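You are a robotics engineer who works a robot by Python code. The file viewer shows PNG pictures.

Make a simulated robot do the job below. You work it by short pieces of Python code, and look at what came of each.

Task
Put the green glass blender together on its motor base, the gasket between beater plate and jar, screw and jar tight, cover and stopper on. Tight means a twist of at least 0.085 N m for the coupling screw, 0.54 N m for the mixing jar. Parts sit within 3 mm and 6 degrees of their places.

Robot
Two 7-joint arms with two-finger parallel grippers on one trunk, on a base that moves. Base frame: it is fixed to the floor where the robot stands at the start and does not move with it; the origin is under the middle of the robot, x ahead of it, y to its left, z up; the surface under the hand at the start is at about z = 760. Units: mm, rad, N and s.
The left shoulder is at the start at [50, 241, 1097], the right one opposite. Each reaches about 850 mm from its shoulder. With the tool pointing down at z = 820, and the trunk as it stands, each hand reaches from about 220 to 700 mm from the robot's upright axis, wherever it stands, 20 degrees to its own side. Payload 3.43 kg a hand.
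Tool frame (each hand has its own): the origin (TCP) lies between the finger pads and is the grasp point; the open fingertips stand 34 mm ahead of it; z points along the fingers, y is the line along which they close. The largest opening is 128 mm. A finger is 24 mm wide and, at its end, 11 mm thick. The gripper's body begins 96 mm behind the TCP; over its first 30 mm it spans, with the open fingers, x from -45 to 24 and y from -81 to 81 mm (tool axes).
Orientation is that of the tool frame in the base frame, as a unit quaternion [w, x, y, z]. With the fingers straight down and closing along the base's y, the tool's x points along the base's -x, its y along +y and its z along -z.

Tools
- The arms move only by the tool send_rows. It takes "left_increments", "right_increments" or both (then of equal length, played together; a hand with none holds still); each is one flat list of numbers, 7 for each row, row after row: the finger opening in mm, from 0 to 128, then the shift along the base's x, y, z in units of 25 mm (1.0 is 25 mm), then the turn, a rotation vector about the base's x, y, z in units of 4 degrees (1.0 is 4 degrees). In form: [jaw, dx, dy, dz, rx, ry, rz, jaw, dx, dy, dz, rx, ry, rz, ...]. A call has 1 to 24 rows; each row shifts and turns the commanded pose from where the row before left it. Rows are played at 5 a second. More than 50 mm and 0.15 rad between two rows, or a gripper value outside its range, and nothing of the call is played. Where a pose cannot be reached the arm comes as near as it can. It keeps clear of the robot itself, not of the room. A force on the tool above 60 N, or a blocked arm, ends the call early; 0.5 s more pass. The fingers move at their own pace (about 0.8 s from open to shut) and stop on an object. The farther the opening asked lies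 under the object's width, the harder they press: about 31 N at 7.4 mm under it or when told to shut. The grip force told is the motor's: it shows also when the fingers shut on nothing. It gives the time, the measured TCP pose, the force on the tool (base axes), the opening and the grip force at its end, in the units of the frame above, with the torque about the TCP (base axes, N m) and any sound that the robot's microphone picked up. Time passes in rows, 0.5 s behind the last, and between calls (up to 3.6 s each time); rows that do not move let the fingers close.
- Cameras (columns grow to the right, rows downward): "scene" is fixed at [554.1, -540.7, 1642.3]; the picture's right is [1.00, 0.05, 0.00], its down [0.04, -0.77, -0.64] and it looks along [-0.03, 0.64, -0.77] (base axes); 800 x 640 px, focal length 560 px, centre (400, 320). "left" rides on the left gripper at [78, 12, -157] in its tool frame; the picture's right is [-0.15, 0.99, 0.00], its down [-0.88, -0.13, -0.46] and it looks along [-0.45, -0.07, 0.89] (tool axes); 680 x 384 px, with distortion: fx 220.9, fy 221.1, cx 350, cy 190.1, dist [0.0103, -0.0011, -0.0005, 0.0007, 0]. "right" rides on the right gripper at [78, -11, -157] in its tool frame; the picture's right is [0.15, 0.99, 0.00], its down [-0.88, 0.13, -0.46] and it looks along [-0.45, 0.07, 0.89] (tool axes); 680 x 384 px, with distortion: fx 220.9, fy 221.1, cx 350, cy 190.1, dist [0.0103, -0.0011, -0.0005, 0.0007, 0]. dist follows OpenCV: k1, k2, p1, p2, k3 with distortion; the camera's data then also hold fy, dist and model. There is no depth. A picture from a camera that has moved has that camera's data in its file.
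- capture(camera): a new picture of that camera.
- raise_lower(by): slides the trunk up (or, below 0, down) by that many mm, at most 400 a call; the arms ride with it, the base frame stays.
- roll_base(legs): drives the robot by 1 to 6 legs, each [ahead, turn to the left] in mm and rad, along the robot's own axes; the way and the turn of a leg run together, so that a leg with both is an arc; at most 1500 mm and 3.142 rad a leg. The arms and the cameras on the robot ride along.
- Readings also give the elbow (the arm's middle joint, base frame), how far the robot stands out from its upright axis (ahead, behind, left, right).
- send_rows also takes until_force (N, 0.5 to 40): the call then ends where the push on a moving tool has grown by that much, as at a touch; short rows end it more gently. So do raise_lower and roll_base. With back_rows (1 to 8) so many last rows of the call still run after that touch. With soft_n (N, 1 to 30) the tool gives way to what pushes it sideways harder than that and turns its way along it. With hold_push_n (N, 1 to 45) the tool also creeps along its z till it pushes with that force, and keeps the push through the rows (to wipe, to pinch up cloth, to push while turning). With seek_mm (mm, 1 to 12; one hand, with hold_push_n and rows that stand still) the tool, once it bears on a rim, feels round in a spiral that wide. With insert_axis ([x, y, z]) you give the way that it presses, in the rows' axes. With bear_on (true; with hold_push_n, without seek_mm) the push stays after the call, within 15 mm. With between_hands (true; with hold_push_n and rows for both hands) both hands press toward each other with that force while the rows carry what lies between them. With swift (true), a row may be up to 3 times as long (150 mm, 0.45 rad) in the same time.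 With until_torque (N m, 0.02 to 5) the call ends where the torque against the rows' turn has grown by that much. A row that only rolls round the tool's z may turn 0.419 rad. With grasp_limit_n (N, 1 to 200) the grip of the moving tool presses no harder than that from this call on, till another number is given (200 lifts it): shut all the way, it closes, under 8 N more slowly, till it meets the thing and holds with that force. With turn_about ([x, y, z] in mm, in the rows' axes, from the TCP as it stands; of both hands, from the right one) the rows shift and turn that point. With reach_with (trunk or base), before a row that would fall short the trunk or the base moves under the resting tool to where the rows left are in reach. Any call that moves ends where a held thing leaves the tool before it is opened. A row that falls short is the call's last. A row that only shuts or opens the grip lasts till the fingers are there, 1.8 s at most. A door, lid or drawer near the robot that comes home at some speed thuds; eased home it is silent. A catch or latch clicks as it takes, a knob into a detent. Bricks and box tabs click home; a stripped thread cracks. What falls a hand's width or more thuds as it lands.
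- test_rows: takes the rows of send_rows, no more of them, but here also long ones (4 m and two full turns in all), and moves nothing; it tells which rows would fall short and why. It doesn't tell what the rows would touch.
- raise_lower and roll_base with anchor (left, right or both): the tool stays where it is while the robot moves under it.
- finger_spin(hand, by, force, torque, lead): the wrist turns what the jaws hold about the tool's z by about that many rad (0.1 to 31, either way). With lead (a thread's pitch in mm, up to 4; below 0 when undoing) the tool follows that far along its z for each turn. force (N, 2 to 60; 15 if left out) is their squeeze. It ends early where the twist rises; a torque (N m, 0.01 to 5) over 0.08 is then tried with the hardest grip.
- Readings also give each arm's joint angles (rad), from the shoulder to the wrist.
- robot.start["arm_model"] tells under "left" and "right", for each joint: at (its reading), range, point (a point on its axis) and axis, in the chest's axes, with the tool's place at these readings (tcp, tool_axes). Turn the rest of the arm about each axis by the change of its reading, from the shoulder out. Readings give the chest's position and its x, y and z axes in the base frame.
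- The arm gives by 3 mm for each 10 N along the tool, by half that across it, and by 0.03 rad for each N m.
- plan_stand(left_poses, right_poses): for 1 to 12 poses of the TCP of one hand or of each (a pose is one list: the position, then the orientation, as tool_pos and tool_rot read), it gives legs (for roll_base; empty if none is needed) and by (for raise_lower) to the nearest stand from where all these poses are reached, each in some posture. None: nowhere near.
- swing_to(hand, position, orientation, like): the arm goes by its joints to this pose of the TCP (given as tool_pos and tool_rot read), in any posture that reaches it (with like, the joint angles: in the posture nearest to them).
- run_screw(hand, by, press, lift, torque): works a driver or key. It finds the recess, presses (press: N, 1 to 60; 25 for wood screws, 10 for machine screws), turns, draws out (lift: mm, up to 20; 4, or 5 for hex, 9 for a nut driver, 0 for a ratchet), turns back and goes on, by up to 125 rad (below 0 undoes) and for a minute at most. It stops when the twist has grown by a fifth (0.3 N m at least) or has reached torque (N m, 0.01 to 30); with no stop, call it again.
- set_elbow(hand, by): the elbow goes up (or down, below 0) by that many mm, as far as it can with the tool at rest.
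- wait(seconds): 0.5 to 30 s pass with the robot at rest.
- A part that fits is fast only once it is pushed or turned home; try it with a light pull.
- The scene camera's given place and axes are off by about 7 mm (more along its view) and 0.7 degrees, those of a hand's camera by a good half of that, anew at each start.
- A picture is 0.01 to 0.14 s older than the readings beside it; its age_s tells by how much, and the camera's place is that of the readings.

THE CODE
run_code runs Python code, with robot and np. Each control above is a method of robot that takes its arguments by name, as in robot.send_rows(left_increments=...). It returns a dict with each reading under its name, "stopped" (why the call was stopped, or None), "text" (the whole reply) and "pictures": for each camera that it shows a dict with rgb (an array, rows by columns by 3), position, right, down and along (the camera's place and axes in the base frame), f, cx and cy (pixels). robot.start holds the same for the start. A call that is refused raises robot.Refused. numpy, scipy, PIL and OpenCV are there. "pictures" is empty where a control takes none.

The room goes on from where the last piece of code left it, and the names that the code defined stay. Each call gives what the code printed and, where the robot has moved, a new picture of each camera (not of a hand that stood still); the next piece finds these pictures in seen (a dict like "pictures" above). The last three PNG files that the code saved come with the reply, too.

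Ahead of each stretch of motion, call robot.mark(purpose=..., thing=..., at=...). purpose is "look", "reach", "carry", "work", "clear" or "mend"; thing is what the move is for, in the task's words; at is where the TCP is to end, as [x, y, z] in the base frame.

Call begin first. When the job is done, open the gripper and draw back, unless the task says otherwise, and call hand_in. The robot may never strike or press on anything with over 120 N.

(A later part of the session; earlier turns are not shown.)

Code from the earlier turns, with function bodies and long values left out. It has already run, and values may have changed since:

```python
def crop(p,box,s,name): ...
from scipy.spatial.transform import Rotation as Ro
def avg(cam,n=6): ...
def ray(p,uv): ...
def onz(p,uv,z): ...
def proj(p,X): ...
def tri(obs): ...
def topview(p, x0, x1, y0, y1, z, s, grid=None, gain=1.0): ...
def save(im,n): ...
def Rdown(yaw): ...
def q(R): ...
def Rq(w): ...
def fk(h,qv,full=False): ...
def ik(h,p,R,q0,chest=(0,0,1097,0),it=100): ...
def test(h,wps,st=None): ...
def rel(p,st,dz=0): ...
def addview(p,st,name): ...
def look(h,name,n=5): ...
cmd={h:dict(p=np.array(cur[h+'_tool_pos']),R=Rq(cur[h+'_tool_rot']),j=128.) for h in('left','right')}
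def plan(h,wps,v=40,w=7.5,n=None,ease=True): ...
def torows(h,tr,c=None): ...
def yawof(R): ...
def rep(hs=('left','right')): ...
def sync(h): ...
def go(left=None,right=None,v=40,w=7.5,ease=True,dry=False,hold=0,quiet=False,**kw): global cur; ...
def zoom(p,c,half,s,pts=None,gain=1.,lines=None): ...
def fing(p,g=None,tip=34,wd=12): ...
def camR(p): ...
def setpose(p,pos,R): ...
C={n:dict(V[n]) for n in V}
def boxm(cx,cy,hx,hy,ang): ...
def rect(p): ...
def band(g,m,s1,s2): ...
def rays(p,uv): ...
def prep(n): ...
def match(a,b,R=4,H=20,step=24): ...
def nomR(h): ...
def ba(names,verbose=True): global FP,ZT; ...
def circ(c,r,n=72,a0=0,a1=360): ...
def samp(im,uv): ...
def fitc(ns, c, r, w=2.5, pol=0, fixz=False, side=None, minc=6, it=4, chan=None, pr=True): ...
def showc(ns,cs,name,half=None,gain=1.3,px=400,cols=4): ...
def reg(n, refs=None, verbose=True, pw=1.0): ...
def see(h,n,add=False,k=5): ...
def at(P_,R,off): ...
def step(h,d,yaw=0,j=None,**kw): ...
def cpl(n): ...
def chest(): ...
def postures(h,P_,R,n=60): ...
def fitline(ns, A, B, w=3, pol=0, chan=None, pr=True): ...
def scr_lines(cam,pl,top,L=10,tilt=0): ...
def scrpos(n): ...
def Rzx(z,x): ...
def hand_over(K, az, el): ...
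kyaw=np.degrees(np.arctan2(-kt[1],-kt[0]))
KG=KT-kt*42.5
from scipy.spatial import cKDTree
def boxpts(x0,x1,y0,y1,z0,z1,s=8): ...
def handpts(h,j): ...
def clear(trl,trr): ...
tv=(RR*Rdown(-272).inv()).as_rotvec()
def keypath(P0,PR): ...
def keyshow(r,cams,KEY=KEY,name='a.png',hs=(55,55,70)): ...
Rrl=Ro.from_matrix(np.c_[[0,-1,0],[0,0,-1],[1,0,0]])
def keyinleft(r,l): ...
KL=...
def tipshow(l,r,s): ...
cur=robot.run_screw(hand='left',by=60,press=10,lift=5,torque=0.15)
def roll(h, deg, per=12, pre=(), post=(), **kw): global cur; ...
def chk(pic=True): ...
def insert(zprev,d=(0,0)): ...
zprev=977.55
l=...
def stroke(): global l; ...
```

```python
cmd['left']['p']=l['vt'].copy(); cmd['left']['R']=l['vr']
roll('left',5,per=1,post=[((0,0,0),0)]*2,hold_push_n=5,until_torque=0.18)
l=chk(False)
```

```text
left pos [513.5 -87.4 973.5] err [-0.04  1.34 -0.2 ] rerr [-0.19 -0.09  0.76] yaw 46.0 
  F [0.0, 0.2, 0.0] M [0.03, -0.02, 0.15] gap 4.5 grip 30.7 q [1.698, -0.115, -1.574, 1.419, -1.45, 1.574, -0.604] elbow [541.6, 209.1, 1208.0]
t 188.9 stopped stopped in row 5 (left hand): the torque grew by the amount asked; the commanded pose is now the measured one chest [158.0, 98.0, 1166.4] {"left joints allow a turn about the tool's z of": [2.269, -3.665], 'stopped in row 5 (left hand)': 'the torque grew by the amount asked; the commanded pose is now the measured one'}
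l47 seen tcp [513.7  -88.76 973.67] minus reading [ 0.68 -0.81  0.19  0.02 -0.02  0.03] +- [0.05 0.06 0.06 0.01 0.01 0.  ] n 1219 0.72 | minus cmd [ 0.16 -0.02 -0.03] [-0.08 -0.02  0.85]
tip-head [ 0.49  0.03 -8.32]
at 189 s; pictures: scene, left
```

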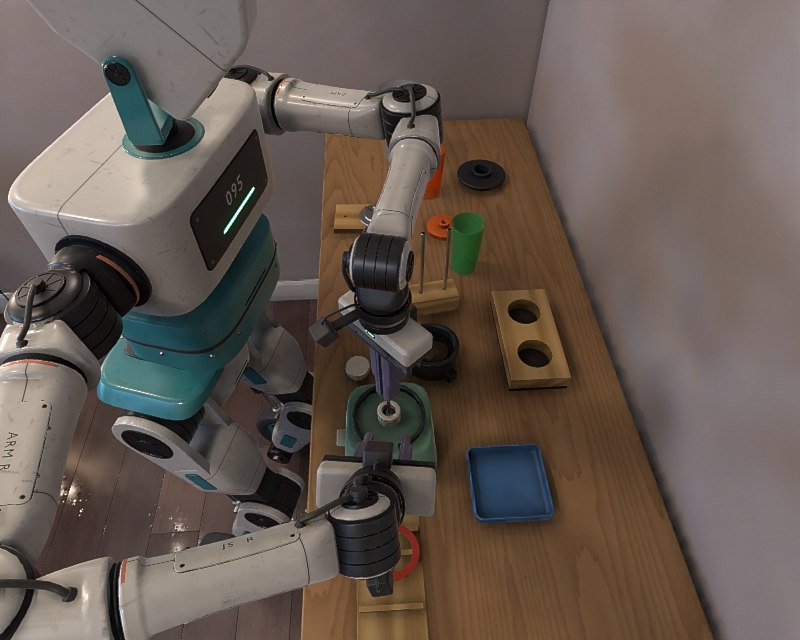

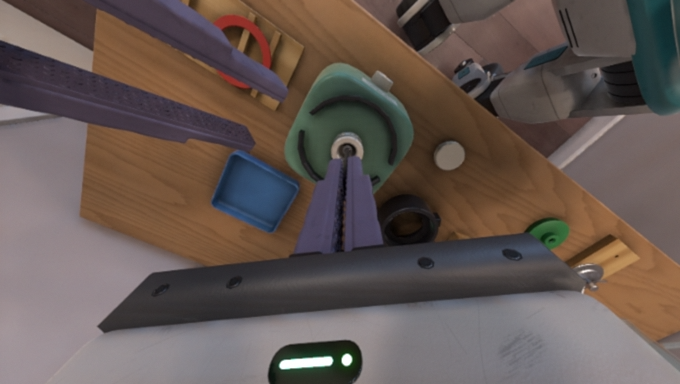

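```python
cmd['left']['p']=l['vt'].copy(); cmd['left']['R']=l['vr']
r=C['r46']; TRl=r['vr']*Rrl; Tp=r['vt']+r['vr'].apply([-51.3,0,28.6]); tdir=r['vr'].apply([1,0,0])
robot.mark(purpose='carry',thing='hex key',at=[float(v) for v in Tp.round()])
y0=yawof(l['vr']); P0=cmd['left']['p']
go(left=[(P0,Ro.from_euler('z',4,degrees=True)*l['vr']),(P0+[0,0,18],)],v=6,w=4.1,ease=False)
y0+=4; P0=cmd['left']['p']; tvl=(TRl*Rdown(178).inv()).as_rotvec(); P1=Tp-tdir*72
WL=[(P0+(P1-P0)*[u,u,1-(1-u)**2],Ro.from_rotvec(tvl*u)*Rdown(y0+(178-y0)*u)) for u in np.linspace(0,1,11)[1:]]
tr=plan('left',WL,w=8); c=cmd['right']; print(clear(tr,[(c['p'],c['R'],c['j'])]*len(tr)))
B=cKDTree(c['p']+c['R'].apply(handpts('right',38))); print(np.array([B.query(a+b.apply(KL))[0].min() for a,b,_ in tr]).round())
if go(left=WL+[(Tp,)],w=8,dry=True) and abs(cur['left_contact_force'][2])<3:
    go(left=WL,w=8)
    l=see('left','l48');r=see('right','r48');s=see('scene','s48')
    KL2=KL+[-.4,.4,0]; keyshow(l,[r,l,s],KL2,hs=(75,40,50))
```

```text
left pos [514.3 -89.5 991.1] err [ 0.6  -0.74 -0.57] rerr [-0.06  0.07 -0.2 ] yaw 49.9 
  F [0.0, 0.3, -0.3] M [-0.02, -0.01, 0.0] gap 4.5 grip 31.0 q [1.728, -0.115, -1.55, 1.408, -1.424, 1.6, -0.541] elbow [541.1, 209.4, 1219.2]
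t 190.2 stopped None chest [158.0, 98.0, 1166.4] {"left joints allow a turn about the tool's z of": [2.443, -3.665]}
[59. 60. 60. 61. 62. 64. 64. 65. 66. 68. 70. 72. 74. 75. 76. 77. 77. 78. 78.]
[82. 83. 79. 73. 67. 62. 57. 52. 47. 43. 38. 35. 32. 29. 27. 26. 26. 26. 25.]
21 rows: every row is in reach
left pos [ 519.7  -87.3 1030.9] err [-0.98 -0.48 -1.01] rerr [ 0.05 -0.29 -0.28] yaw 177.5 
  F [0.5, 0.2, -0.4] M [-0.05, -0.03, 0.02] gap 4.5 grip 31.4 q [1.527, 0.426, -1.422, 1.983, -1.682, 0.935, 1.745] elbow [559.8, 375.8, 1156.5]
t 194.5 stopped None chest [157.5, 98.2, 1166.8] {"left joints allow a turn about the tool's z of": [4.712, -1.222]}
l48 seen tcp [ 519.73  -87.   1033.45] minus reading [-0.31  0.12  1.37 -0.07 -0.05  0.02] +- [0.23 0.16 0.08 0.03 0.05 0.01] n 744 0.69 | minus cmd [-0.95 -0.18  1.54] [-0.14 -0.28 -0.22]
r48 seen tcp [ 516.55 -193.73  965.32] minus reading [ 0.93 -0.11  0.25  0.   -0.05 -0.08] +- [0.08 0.11 0.09 0.01 0.01 0.01] n 602 0.67 | minus cmd [0.55 1.27 0.32] [ 0.27 -0.05 -0.18]
at 194 s; pictures: scene, left, a.png
```

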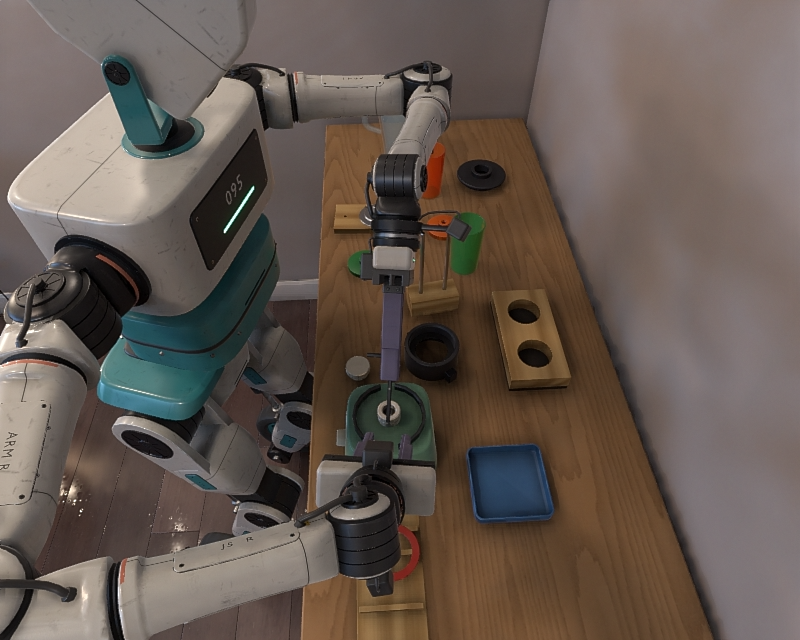

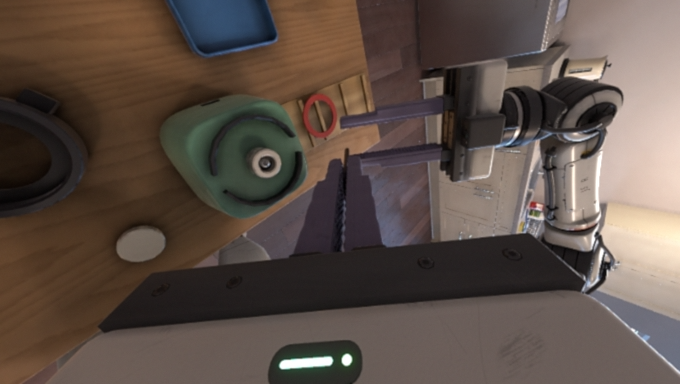

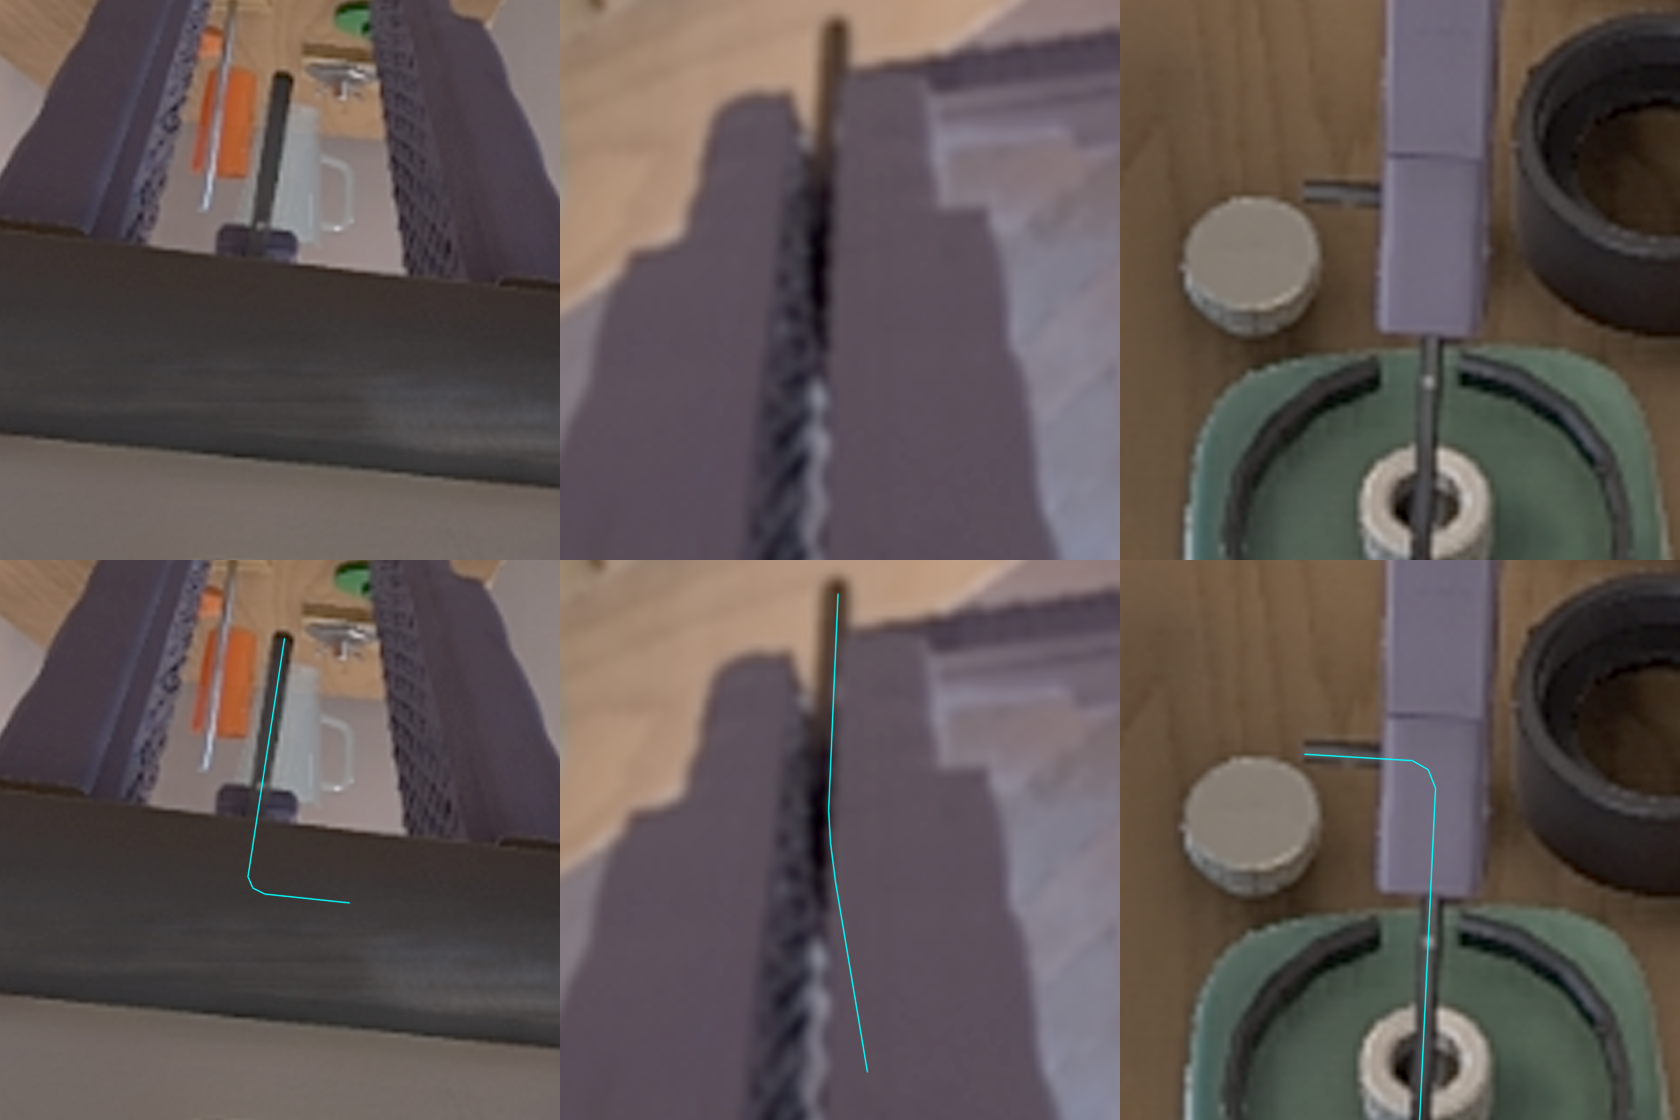

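```python
cmd['left']['R']=Ro.from_rotvec([-.1,-.28,-.2],degrees=True)*cmd['left']['R']; cmd['left']['p']=cmd['left']['p']+[-.3,0,.5]
Tp=r['vt']+r['vr'].apply([-52.5,0,28.])
go(left=[(Tp,TRl)],right=[(None,None,18)],v=24,hold=1,quiet=True)
l=see('left','l49');r=see('right','r49')
def keyinright(): return r['vr'].inv().apply(l['vt']+l['vr'].apply(KL2)-r['vt'])
k=keyinright(); print(k)
if abs(k[:2,1].mean())<1.5 and k[0,2]<30.5:
    step('right',[0,0,0],j=0,quiet=True); rep()
    l=see('left','l50');r=see('right','r50'); KR=keyinright(); print(KR)
```

```text
l49 seen tcp [ 518.52 -139.52  982.4 ] minus reading [ 0.58 -0.3   0.18  0.02 -0.02  0.06] +- [0.25 0.21 0.1  0.04 0.06 0.01] n 483 0.64 | minus cmd [-0.18 -2.59 -0.52] [0.05 0.23 0.19]
r49 seen tcp [ 516.77 -193.71  964.19] minus reading [ 0.9   0.32  0.24  0.01 -0.01 -0.02] +- [0.08 0.11 0.08 0.01 0.01 0.01] n 570 0.66 | minus cmd [ 0.77  1.29 -0.81] [ 0.22  0.03 -0.17]
[[ 42.93   0.47  25.82]
 [-41.77   0.37  25.66]
 [-46.27   2.36  25.64]
 [-48.28   6.36  25.62]
 [-48.31  32.86  25.48]]
left pos [ 518.  -139.8  982.4] err [-0.7  -2.87 -0.52] rerr [0.06 0.24 0.12] yaw 177.9 
  F [-0.3, 0.1, 0.0] M [0.01, 0.0, -0.01] gap 4.2 grip 30.9 q [1.445, 0.262, -1.497, 1.834, -1.819, 0.873, 1.777] elbow [563.2, 327.7, 1130.0]
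right pos [ 516.  -193.5  964.1] err [ 0.   1.5 -0.9] rerr [ 0.37  0.06 -0.08] yaw 87.8 
  F [-1.1, -0.2, -0.2] M [0.01, 0.0, 0.08] gap 4.5 grip 31.1 q [1.7, 1.21, -1.85, 1.789, -0.771, 1.168, 1.745] elbow [229.5, -452.8, 1179.8]
t 196.8 stopped None chest [158.0, 98.0, 1166.5] {'left_mean force': [0.32, -0.45, -0.1], 'right_mean force': [-0.55, 0.15, 0.07], "right joints allow a turn about the tool's z of": [1.396, -4.887]}
l50 seen tcp [ 518.56 -139.62  982.45] minus reading [ 0.53 -0.39  0.12  0.04 -0.02  0.07] +- [0.25 0.21 0.09 0.04 0.06 0.01] n 485 0.68 | minus cmd [-0.14 -2.69 -0.47] [0.07 0.24 0.2 ]
r50 seen tcp [ 516.63 -193.73  964.27] minus reading [ 0.93  0.3   0.3  -0.04 -0.03 -0.05] +- [0.08 0.11 0.08 0.01 0.01 0.01] n 578 0.69 | minus cmd [ 0.63  1.27 -0.73] [ 0.23  0.02 -0.15]
[[ 43.     0.29  25.8 ]
 [-41.7    0.16  25.63]
 [-46.2    2.16  25.61]
 [-48.21   6.15  25.58]
 [-48.25  32.65  25.44]]
at 197 s; pictures: scene, right, left
```

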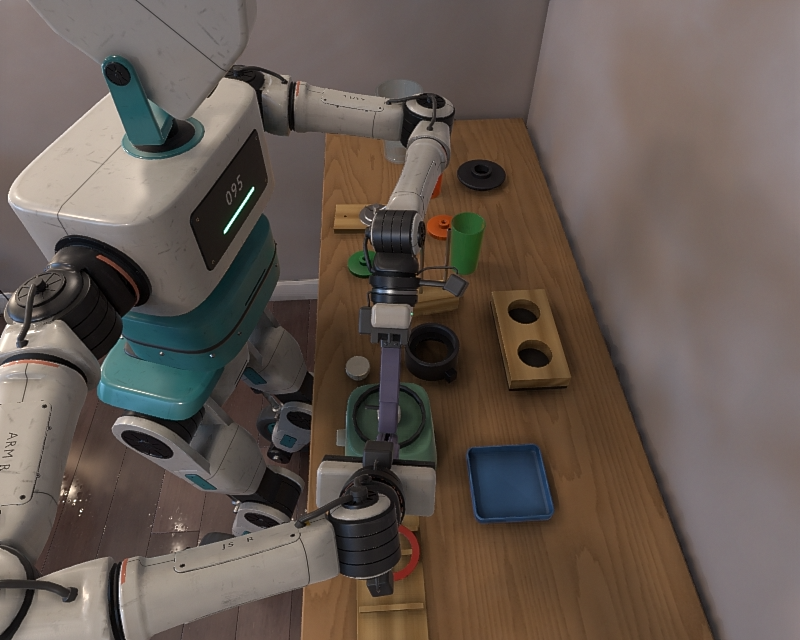

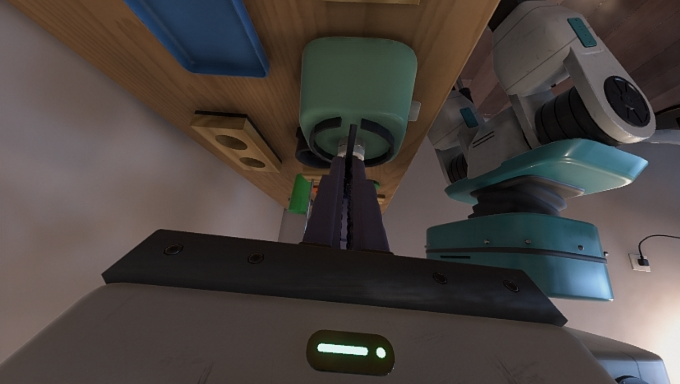

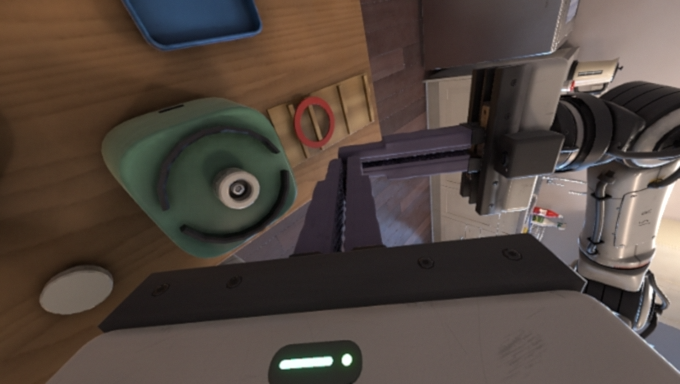

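```python
ns=['s0','r0','r1','r2','r5','r8','l19','l22','l13']
col=fitc(ns,[584.3,104,809],52,pol=1,side='far',w=2.5,minc=3)
col_h=fitc(['r1','r2','r5','l19','l13'],[584.3,104,787],31,pol=-1,side='near',w=3,minc=1,chan=[1,0,-1])
col_h2=fitc(['r1','r2','r5','l19','l13'],[584.3,104,784],31,pol=-1,side='far',w=3,minc=1,chan=[1,0,-1])
col_i=fitc(['r1','r2','r5','r3','r4','l13'],[584.3,104,809],44,pol=1,side='near',w=3,minc=1)
ring_o=fitc(['s0','r0','r1','r2','r5','r8','l19','l22','l31'],[514,-88.7,876],58,pol=1,side='far',w=3)
ring_i=fitc(['s0','r0','r1','r2','r10','l13','l16','l48'],[514,-88.7,876],54,pol=-1,side='near',w=3)
ring_b=fitc(['s0','r0','r1','r2','r5','r8','l19','l22','l31','r10'],[514,-88.7,866],54,pol=-1,side='far',w=3)
save(np.vstack([np.hstack([topview(C[n],509,659,29,179,z,3.7,20,gain=2) for n in['r1','r2','r5']]) for z in(772,809)]),'a.png')
save(np.hstack([zoom(C['r4'],(530,80),(125,85),4,gain=2.2),zoom(C['s0'],(432,352),34,10,gain=2.2)]),'b.png')
save(np.hstack([topview(C[n],444,584,-159,-19,ring_o[2],4,10,gain=1.5) for n in['l19','l31','r2']]),'c.png')
```

```text
[584.34 103.82 809.22  51.96] [(38, 0.11), (35, 0.12), (35, 0.12), (43, 0.16), (39, 0.15), (41, 0.19), (42, 0.15), (29, 0.23), (53, 0.24)]
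[584.39 104.03 790.01  30.9 ] [(31, 0.29), (30, 0.35), (33, 0.25), (32, 0.41)]
[583.95 103.5  786.31  31.31] [(41, 0.35), (42, 0.37), (26, 0.78), (37, 0.51), (72, 0.39)]
[582.66 102.22 812.01  43.59] [(29, 0.19), (28, 0.23), (31, 0.25), (25, 0.32), (21, 0.31)]
[514.16 -88.74 877.57  57.5 ] [(36, 0.19), (32, 0.14), (45, 0.14), (33, 0.34), (41, 0.4), (44, 0.32), (38, 0.33), (44, 0.21), (42, 0.21)]
[514.25 -88.64 875.53  52.37] [(28, 0.12), (23, 0.06), (24, 0.1), (16, 0.35), (20, 0.57), (22, 0.36), (25, 0.21), (18, 0.27)]
[514.14 -88.67 865.84  52.42] [(34, 0.18), (37, 0.19), (34, 0.19), (30, 0.22), (35, 0.4), (36, 0.37), (29, 0.24), (39, 0.25), (34, 0.41), (25, 0.2)]
at 197 s; pictures: a.png, b.png, c.png
```

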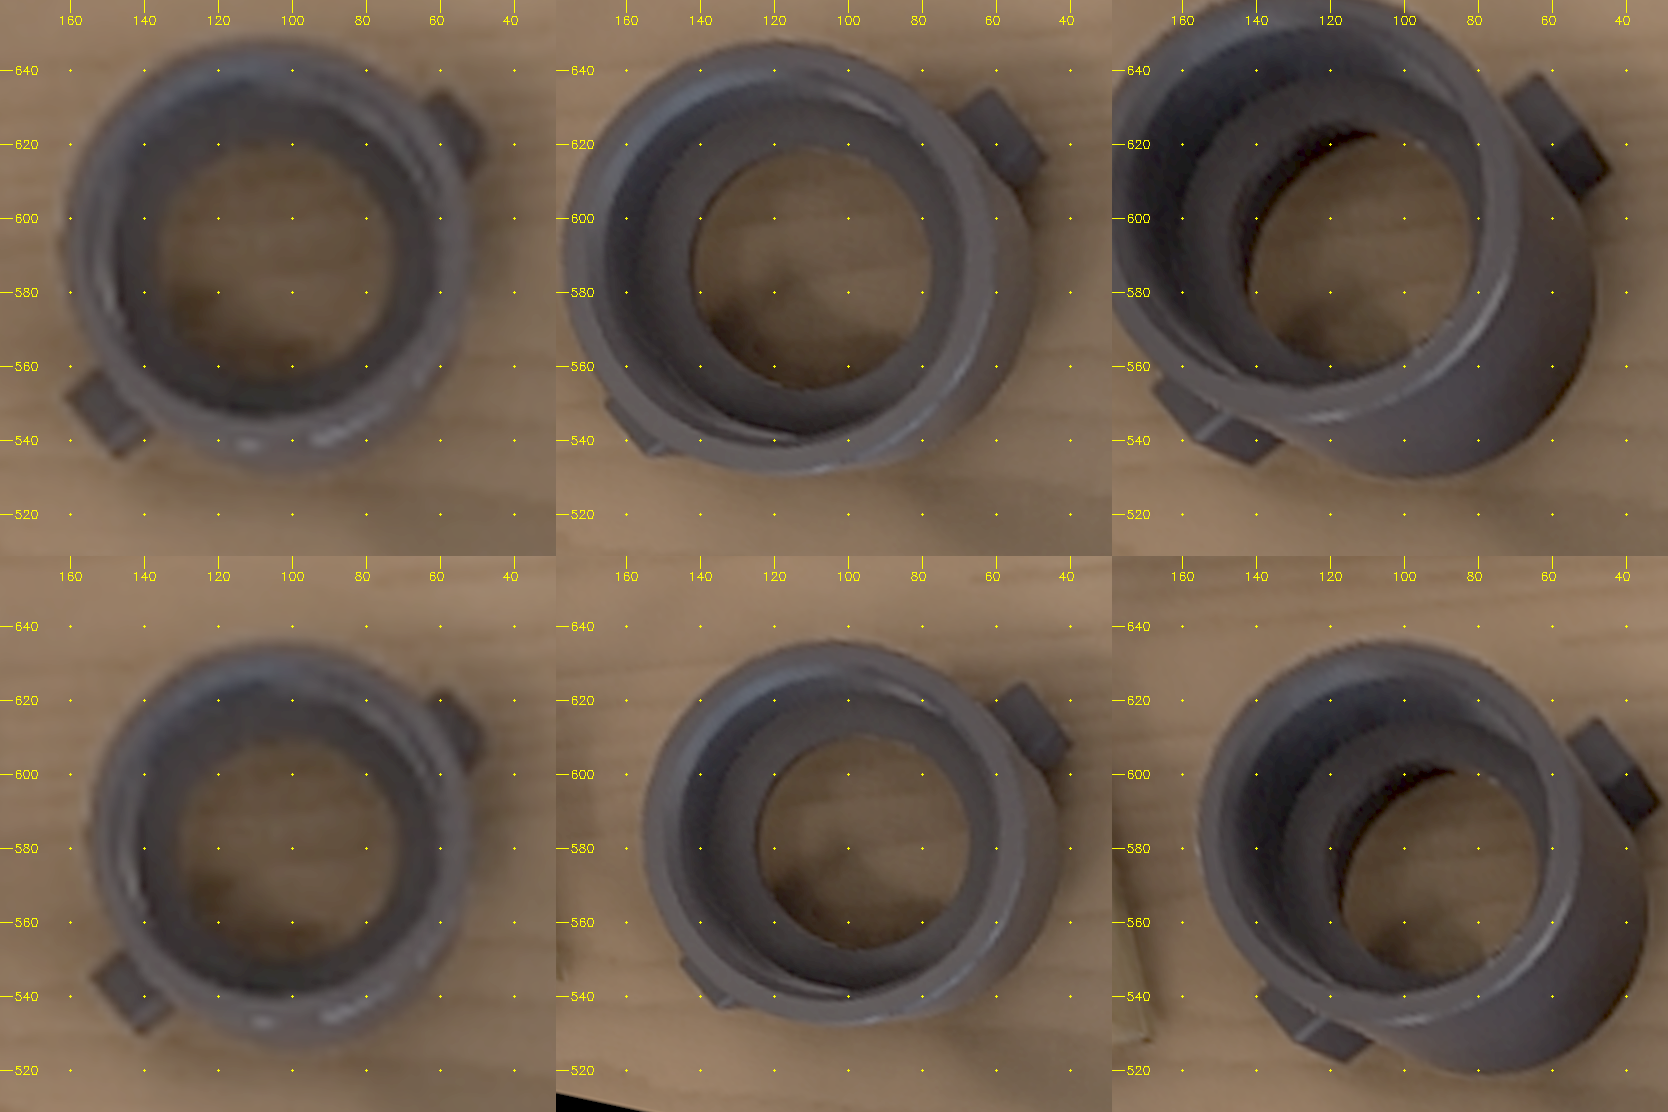

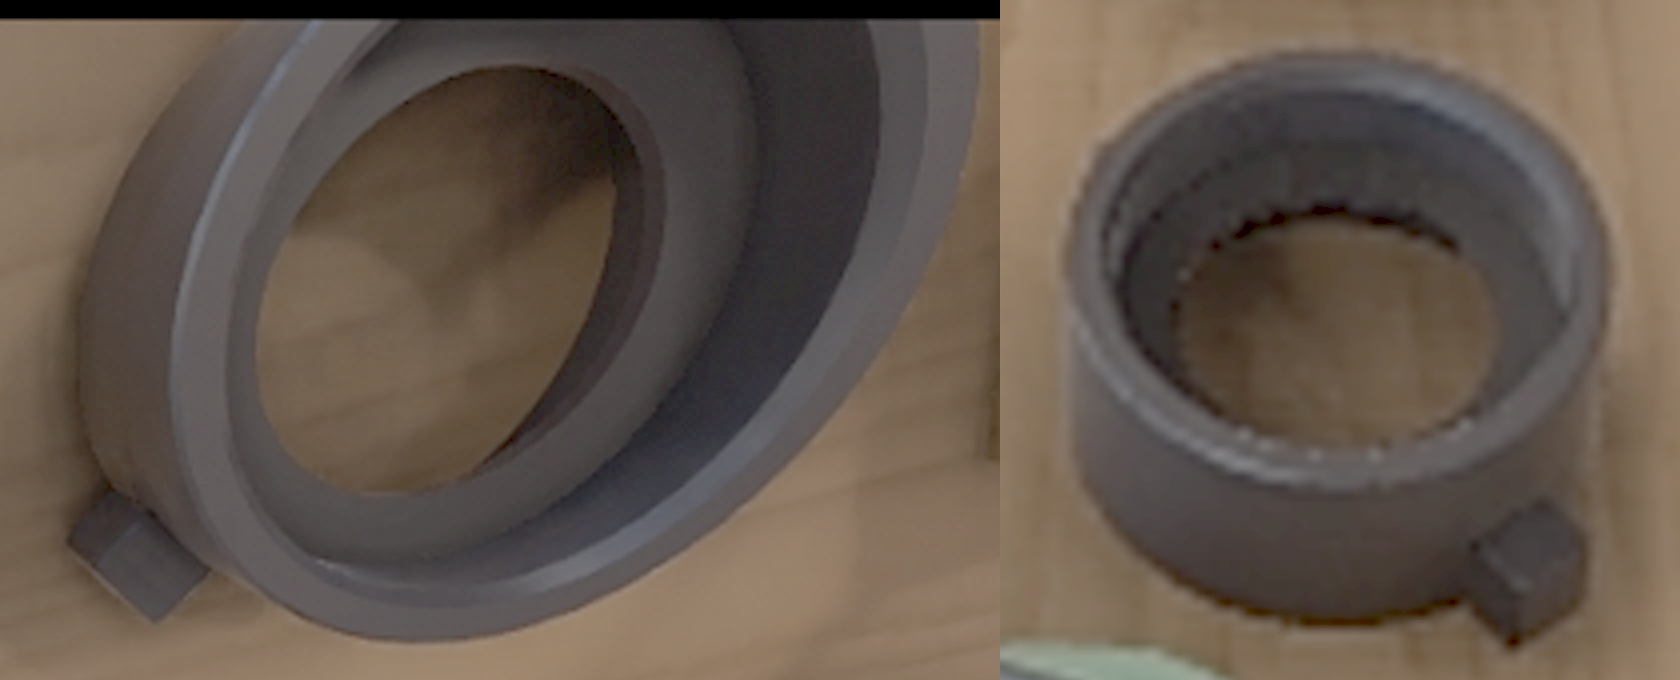

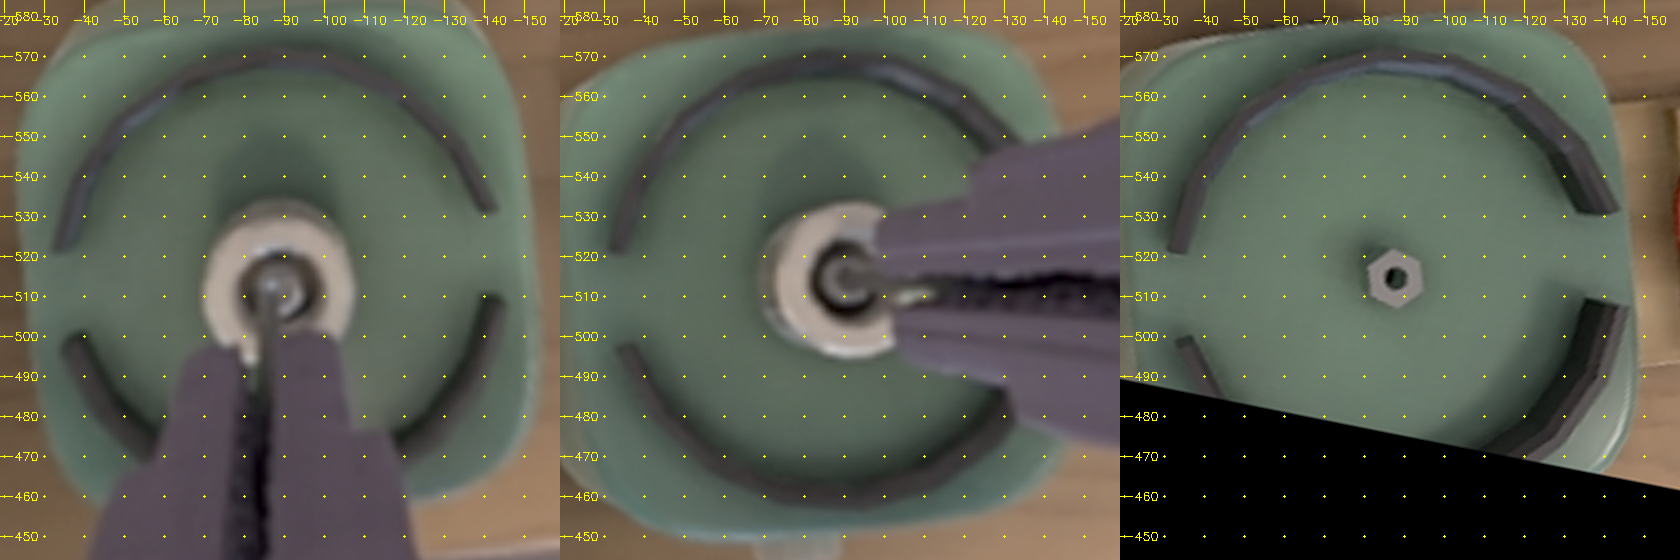

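```python
fitline(['r13','r14','r16','r5','r1','l19'],[566,-230,764],[582,-400,764],pol=-1,w=4); fitline(['r13','r14','r16','r5','r1','l19'],[470,-230,764],[486,-400,764],pol=1,w=4)
robot.mark(purpose='clear',thing='hex key',at=[520,-100,1020])
step('left',[0,0,0],j=24,quiet=True); print(cur['left_finger_gap'],cur['right_finger_gap'])
cmd['left']['p']=cmd['left']['p']+[0,-1,0]
go(left=[(cmd['left']['p']-tdir*52,None,34)],v=26,quiet=True)
cmd['right']['p']=cmd['right']['p']+[.4,.8,-.5]; cmd['right']['R']=Ro.from_rotvec([.2,0,-.15],degrees=True)*cmd['right']['R']
P0=cmd['right']['p']; P1=KG+[0,0,25.7+32]
WR=[(P0+(P1-P0)*[u,1-(1-u)**1.6,u**2],Ro.from_rotvec(tv*(1-u))*Rdown(-272+(kyaw+272)*u)) for u in np.linspace(0,1,13)[1:]]
CO=np.array([584.3,103.8,809.2])
WL=[([570,70,965],Ro.from_rotvec(tvl*.2)*Rdown(140),110),(CO+[0,0,68],Rdown(129.4),126)]
tl,tr=plan('left',WL,w=8.2,n=24,ease=False),plan('right',WR,w=8.2,n=24,ease=False); print(clear(tl,tr)); print(np.array([(a+b.apply(KR))[:,2].min() for a,b,_ in tr]).round(),np.array([(a+b.apply(KR))[:,1].max() for a,b,_ in tr]).round())
if go(left=WL,right=WR,w=8.2,ease=False,dry=True):
    robot.mark(purpose='carry',thing='hex key',at=[515,-365,802])
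    go(left=WL,right=WR,w=8.2,ease=False)
    l=see('left','l51',True);r=see('right','r51')
    save(np.hstack([topview(l,509,659,29,179,z,5,10,gain=2) for z in(776,809.2)]),'a.png')
```

```text
[ 566.67 -229.94  766.24] [ 583.05 -399.9   766.24] [(30, 0.04), (30, 0.04), (30, -0.01), (30, -0.26), (30, -0.3), (28, 0.01)]
[ 466.84 -230.3   764.39] [ 482.95 -400.29  764.39] [(30, 0.05), (29, 0.1), (30, 0.09), (30, 0.01), (30, -0.2), (28, -0.37)]
24.3 4.5
[ 69.  81.  93. 108. 123. 140. 157. 175. 193. 212. 226. 236. 245. 256. 268. 282. 286. 284. 281. 282. 284. 282. 279. 279.]
[916. 917. 917. 918. 918. 918. 918. 918. 916. 909. 902. 895. 888. 881. 874. 868. 861. 855. 848. 841. 834. 826. 817. 808.] [-153. -165. -177. -190. -203. -217. -230. -244. -258. -272. -286. -298. -300. -303. -304. -306. -308. -310. -311. -314. -315. -318. -319. -322.]
24 rows: every row is in reach
left pos [585.6 103.7 877.9] err [ 1.3 -0.1  0.7] rerr [0.1  0.21 0.03] yaw 129.4 
  F [-0.2, 0.0, 0.5] M [-0.02, -0.04, 0.01] gap 125.6 grip 0.1 q [1.539, 0.506, -1.707, 1.836, -1.634, 1.435, 0.654] elbow [558.9, 398.8, 1155.3]
right pos [ 513.7 -366.2  834.8] err [-1.26 -1.32  0.9 ] rerr [-0.15 -0.17 -0.1 ] yaw -84.6 
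  F [-0.2, -0.4, -0.3] M [-0.02, 0.0, 0.02] gap 4.5 grip 30.7 q [1.532, 1.173, -1.836, 1.723, -1.635, 1.274, -1.306] elbow [236.5, -449.5, 1157.4]
t 204.1 stopped None chest [157.8, 98.0, 1166.9] {"left joints allow a turn about the tool's z of": [3.665, -2.269], "right joints allow a turn about the tool's z of": [4.189, -1.571]}
l51 seen tcp [585.24 104.21 877.96] minus reading [ 0.12  0.68 -0.1   0.03 -0.    0.02] +- [0.07 0.09 0.05 0.02 0.02 0.01] n 607 0.75 | minus cmd [0.94 0.41 0.76] [0.12 0.26 0.09]
r51 seen tcp [ 514.23 -365.91  833.1 ] minus reading [ 0.29  0.61 -0.46  0.02 -0.01  0.03] +- [0.02 0.06 0.05 0.02 0.01 0.01] n 592 0.49 | minus cmd [-0.73 -1.03 -0.8 ] [-0.06 -0.16 -0.06]
at 204 s; pictures: scene, right, left, a.png
```

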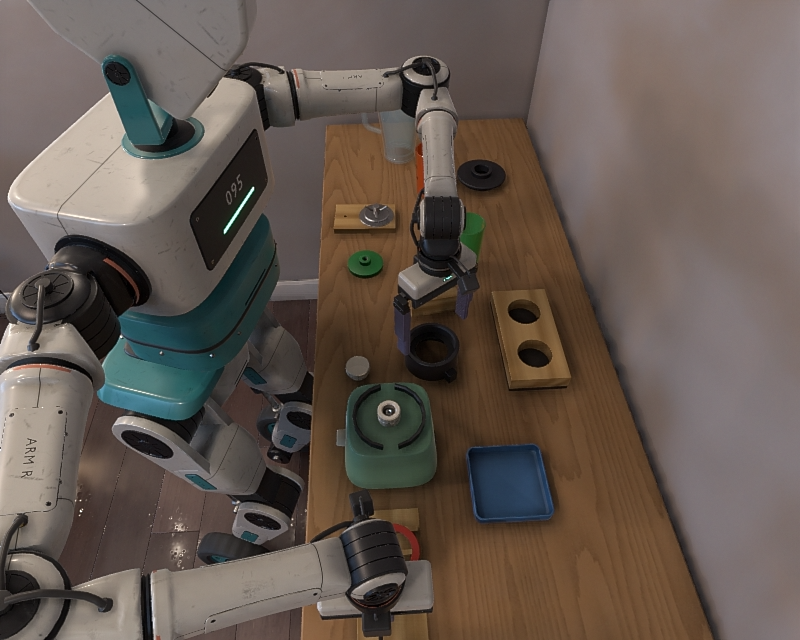

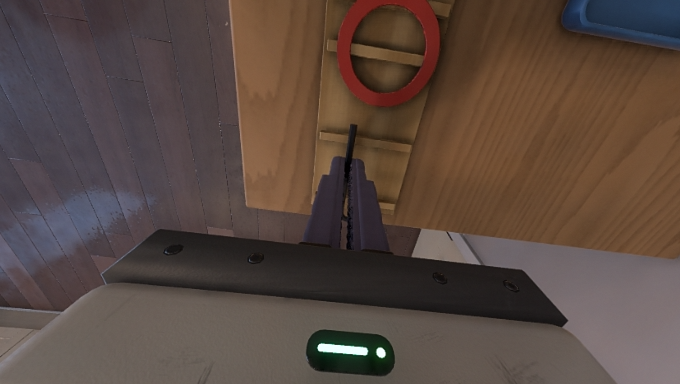

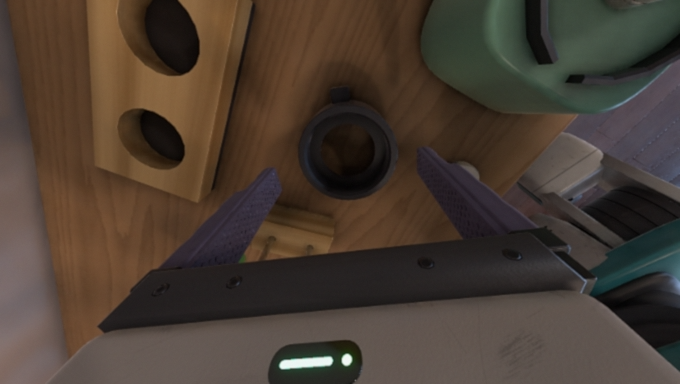

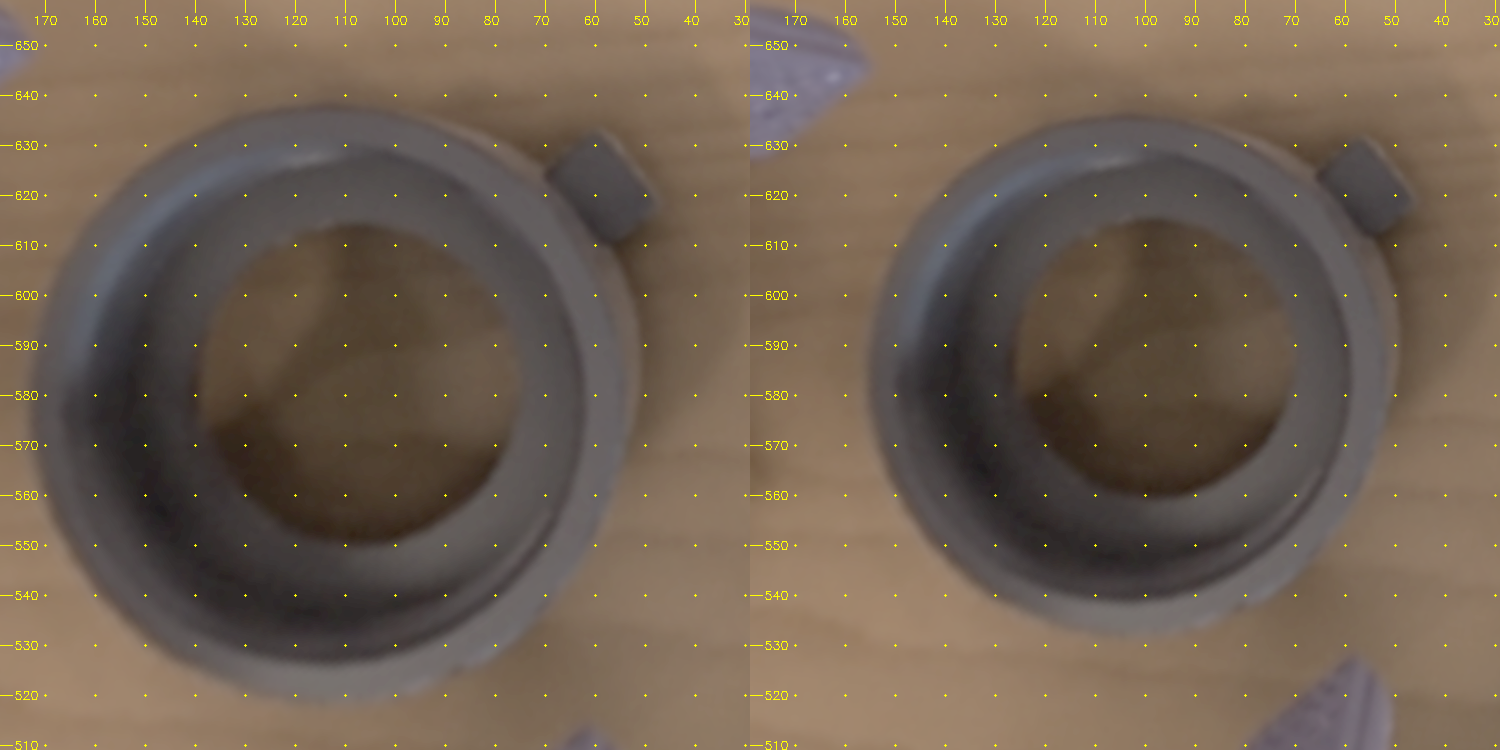

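```python
cmd['left']['R']=Ro.from_rotvec([.1,.22,0],degrees=True)*cmd['left']['R']; cmd['left']['p']=cmd['left']['p']+[.5,.2,.4]
cmd['right']['p']=cmd['right']['p']+[-.5,-.6,-.3]
go(left=[(CO+[0,0,9],Rdown(129.5),120)],right=[(KG+[0,0,25.7+4],)],v=22,quiet=True)
go(right=[(KG+[0,0,25.7-2],)],v=1.5,ease=False,until_force=2)
r=see('right','r52');l=see('left','l52'); cmd['right']['p'][2]=r['vt'][2]
if abs(r['vt'][2]-801.9)<1.5:
    robot.mark(purpose='clear',thing='hex key',at=[515,-365,840])
    step('right',[0,0,0],j=20,quiet=True)
    r=see('right','r53'); save(topview(r,465,595,-440,-200,776,5,10,gain=1.3),'a.png')
```

```text
right pos [ 513.9 -364.6  801.1] err [-1.06  0.28  1.2 ] rerr [-0.08 -0.08 -0.18] yaw -84.6 
  F [-0.3, -0.2, 1.0] M [0.01, 0.0, -0.02] gap 4.5 grip 30.5 q [1.468, 1.145, -1.85, 1.686, -1.662, 1.204, -1.3] elbow [244.7, -444.1, 1147.1]
t 207.2 stopped stopped in row 4 (right hand): the force on the tool changed by as much as was asked; the commanded pose now lies on the row's line, as far along as the tool got chest [157.9, 98.1, 1166.8] {"right joints allow a turn about the tool's z of": [4.189, -1.571], 'stopped in row 4 (right hand)': "the force on the tool changed by as much as was asked; the commanded pose now lies on the row's line, as far along as the tool got"}
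r52 seen tcp [ 514.32 -364.42  802.5 ] minus reading [-0.31  0.13  1.32 -0.04  0.05  0.01] +- [0.02 0.06 0.05 0.02 0.01 0.01] n 534 0.48 | minus cmd [-0.64  0.46  2.6 ] [-0.04 -0.05 -0.12]
l52 seen tcp [585.04 104.79 816.66] minus reading [ 0.67  0.36 -0.57  0.01 -0.05 -0.02] +- [0.06 0.11 0.06 0.02 0.02 0.01] n 519 0.81 | minus cmd [ 0.74  0.99 -1.54] [ 0.23 -0.12  0.  ]
r53 seen tcp [ 514.3  -364.42  802.42] minus reading [-0.27  0.12  1.25 -0.03  0.05  0.02] +- [0.02 0.06 0.05 0.02 0.01 0.01] n 534 0.5 | minus cmd [-0.66  0.46 -0.07] [-0.03 -0.05 -0.12]
at 208 s; pictures: scene, right, left, a.png
```

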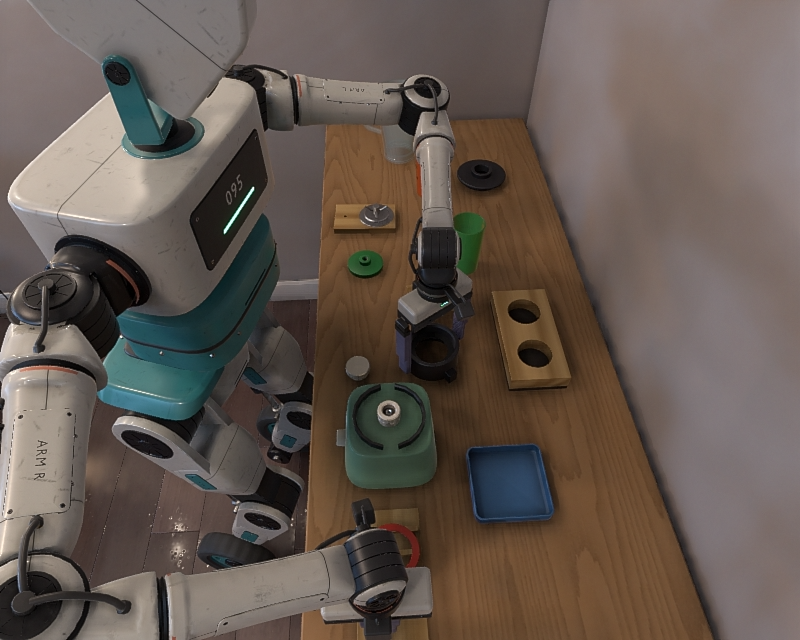

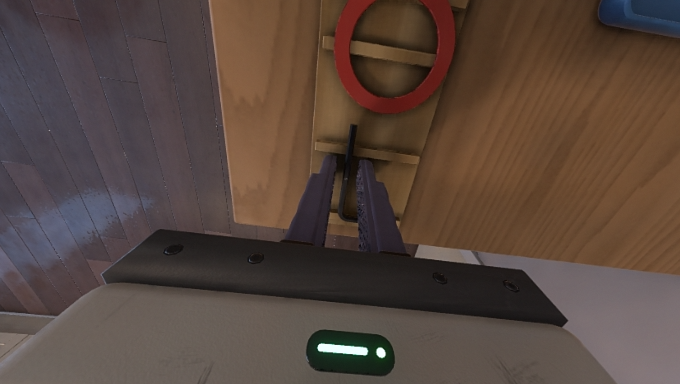

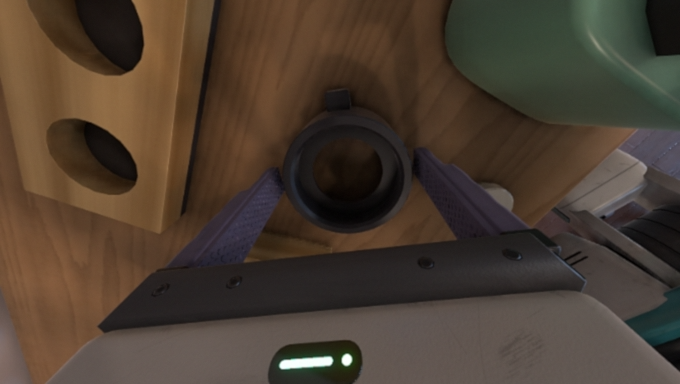

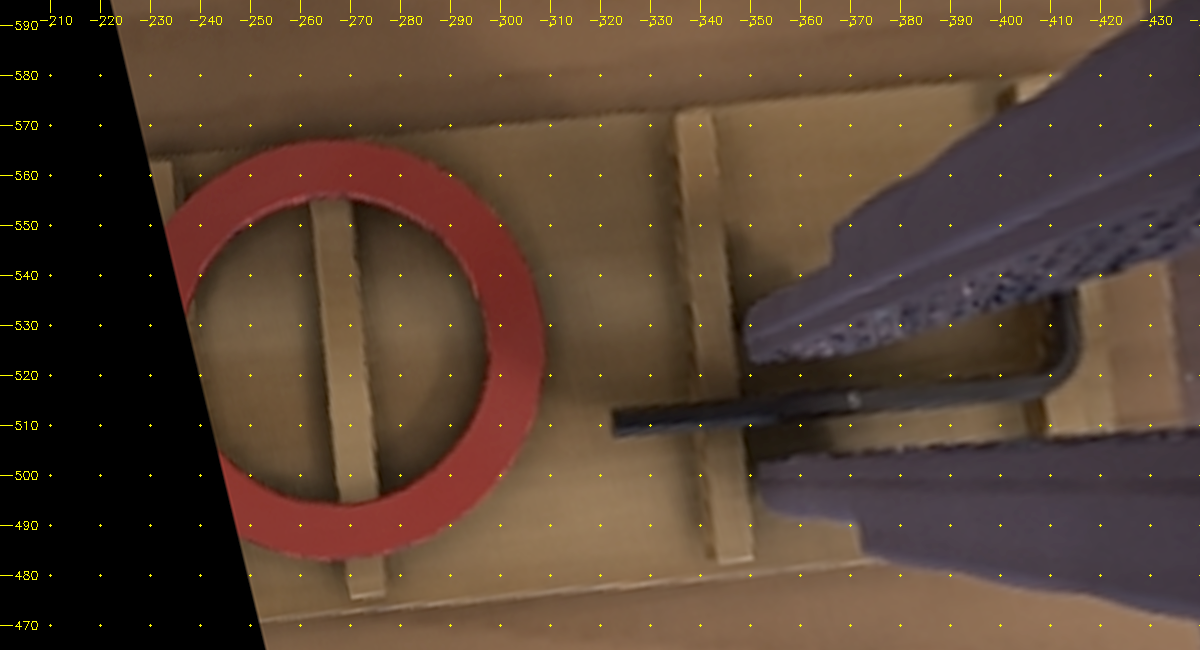

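```python
robot.mark(purpose='reach',thing='jar collar',at=[584,104,817])
step('left',[-.4,-.5,0],j=110,quiet=True)
step('left',[0,0,0],j=80)
l=see('left','l53')
c=fitc(['l53'],CO,52,pol=1,w=3,minc=2,fixz=True,chan=[1,0,-1]); ctool=l['vr'].inv().apply(c[:3]-l['vt']); print('collar top in tool',ctool)
c=fitc(['l53'],CO,52,pol=1,w=3,minc=2,fixz=True,side='far'); print(l['vr'].inv().apply(c[:3]-l['vt']))
c=fitc(['l53'],CO-[0,0,20.5],31,pol=-1,w=3,minc=1,fixz=True,chan=[1,0,-1]); print(l['vr'].inv().apply(c[:3]-l['vt'])); print(l['vr'].inv().apply(CO-l['vt']))
save(np.hstack([topview(l,509,659,29,179,z,5,10,gain=2) for z in(776,809.2)]),'a.png')
```

```text
left pos [584.6 104.9 816.3] err [ 0.7  1.6 -1.9] rerr [ 0.21 -0.1  -0.17] yaw 129.3 
  F [0.0, 0.5, -0.1] M [-0.02, 0.05, -0.04] gap 103.8 grip 31.0 q [1.433, 0.485, -1.773, 1.785, -1.754, 1.342, 0.653] elbow [555.4, 393.4, 1124.8]
t 209.2 stopped None chest [158.0, 98.0, 1166.8] {'left_mean force': [0.1, 0.12, 0.52], 'right_mean force': [0.28, -0.74, 0.01], "left joints allow a turn about the tool's z of": [3.665, -2.443]}
l53 seen tcp [585.09 104.67 816.73] minus reading [ 0.62  0.33 -0.54  0.05 -0.05  0.03] +- [0.06 0.12 0.06 0.02 0.02 0.01] n 529 0.8 | minus cmd [ 1.19  1.37 -1.47] [ 0.2  -0.08 -0.01]
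[585.04 104.61 809.2   52.08] [(61, 0.26)]
collar top in tool [0.02 0.1  7.53]
[585.03 104.17 809.2   52.45] [(54, 0.3)]
[0.36 0.38 7.53]
[585.6  104.85 788.7   30.33] [(67, 0.51)]
[ 0.24 -0.42 28.04]
[0.18 1.18 7.53]
at 209 s; pictures: scene, left, a.png
```

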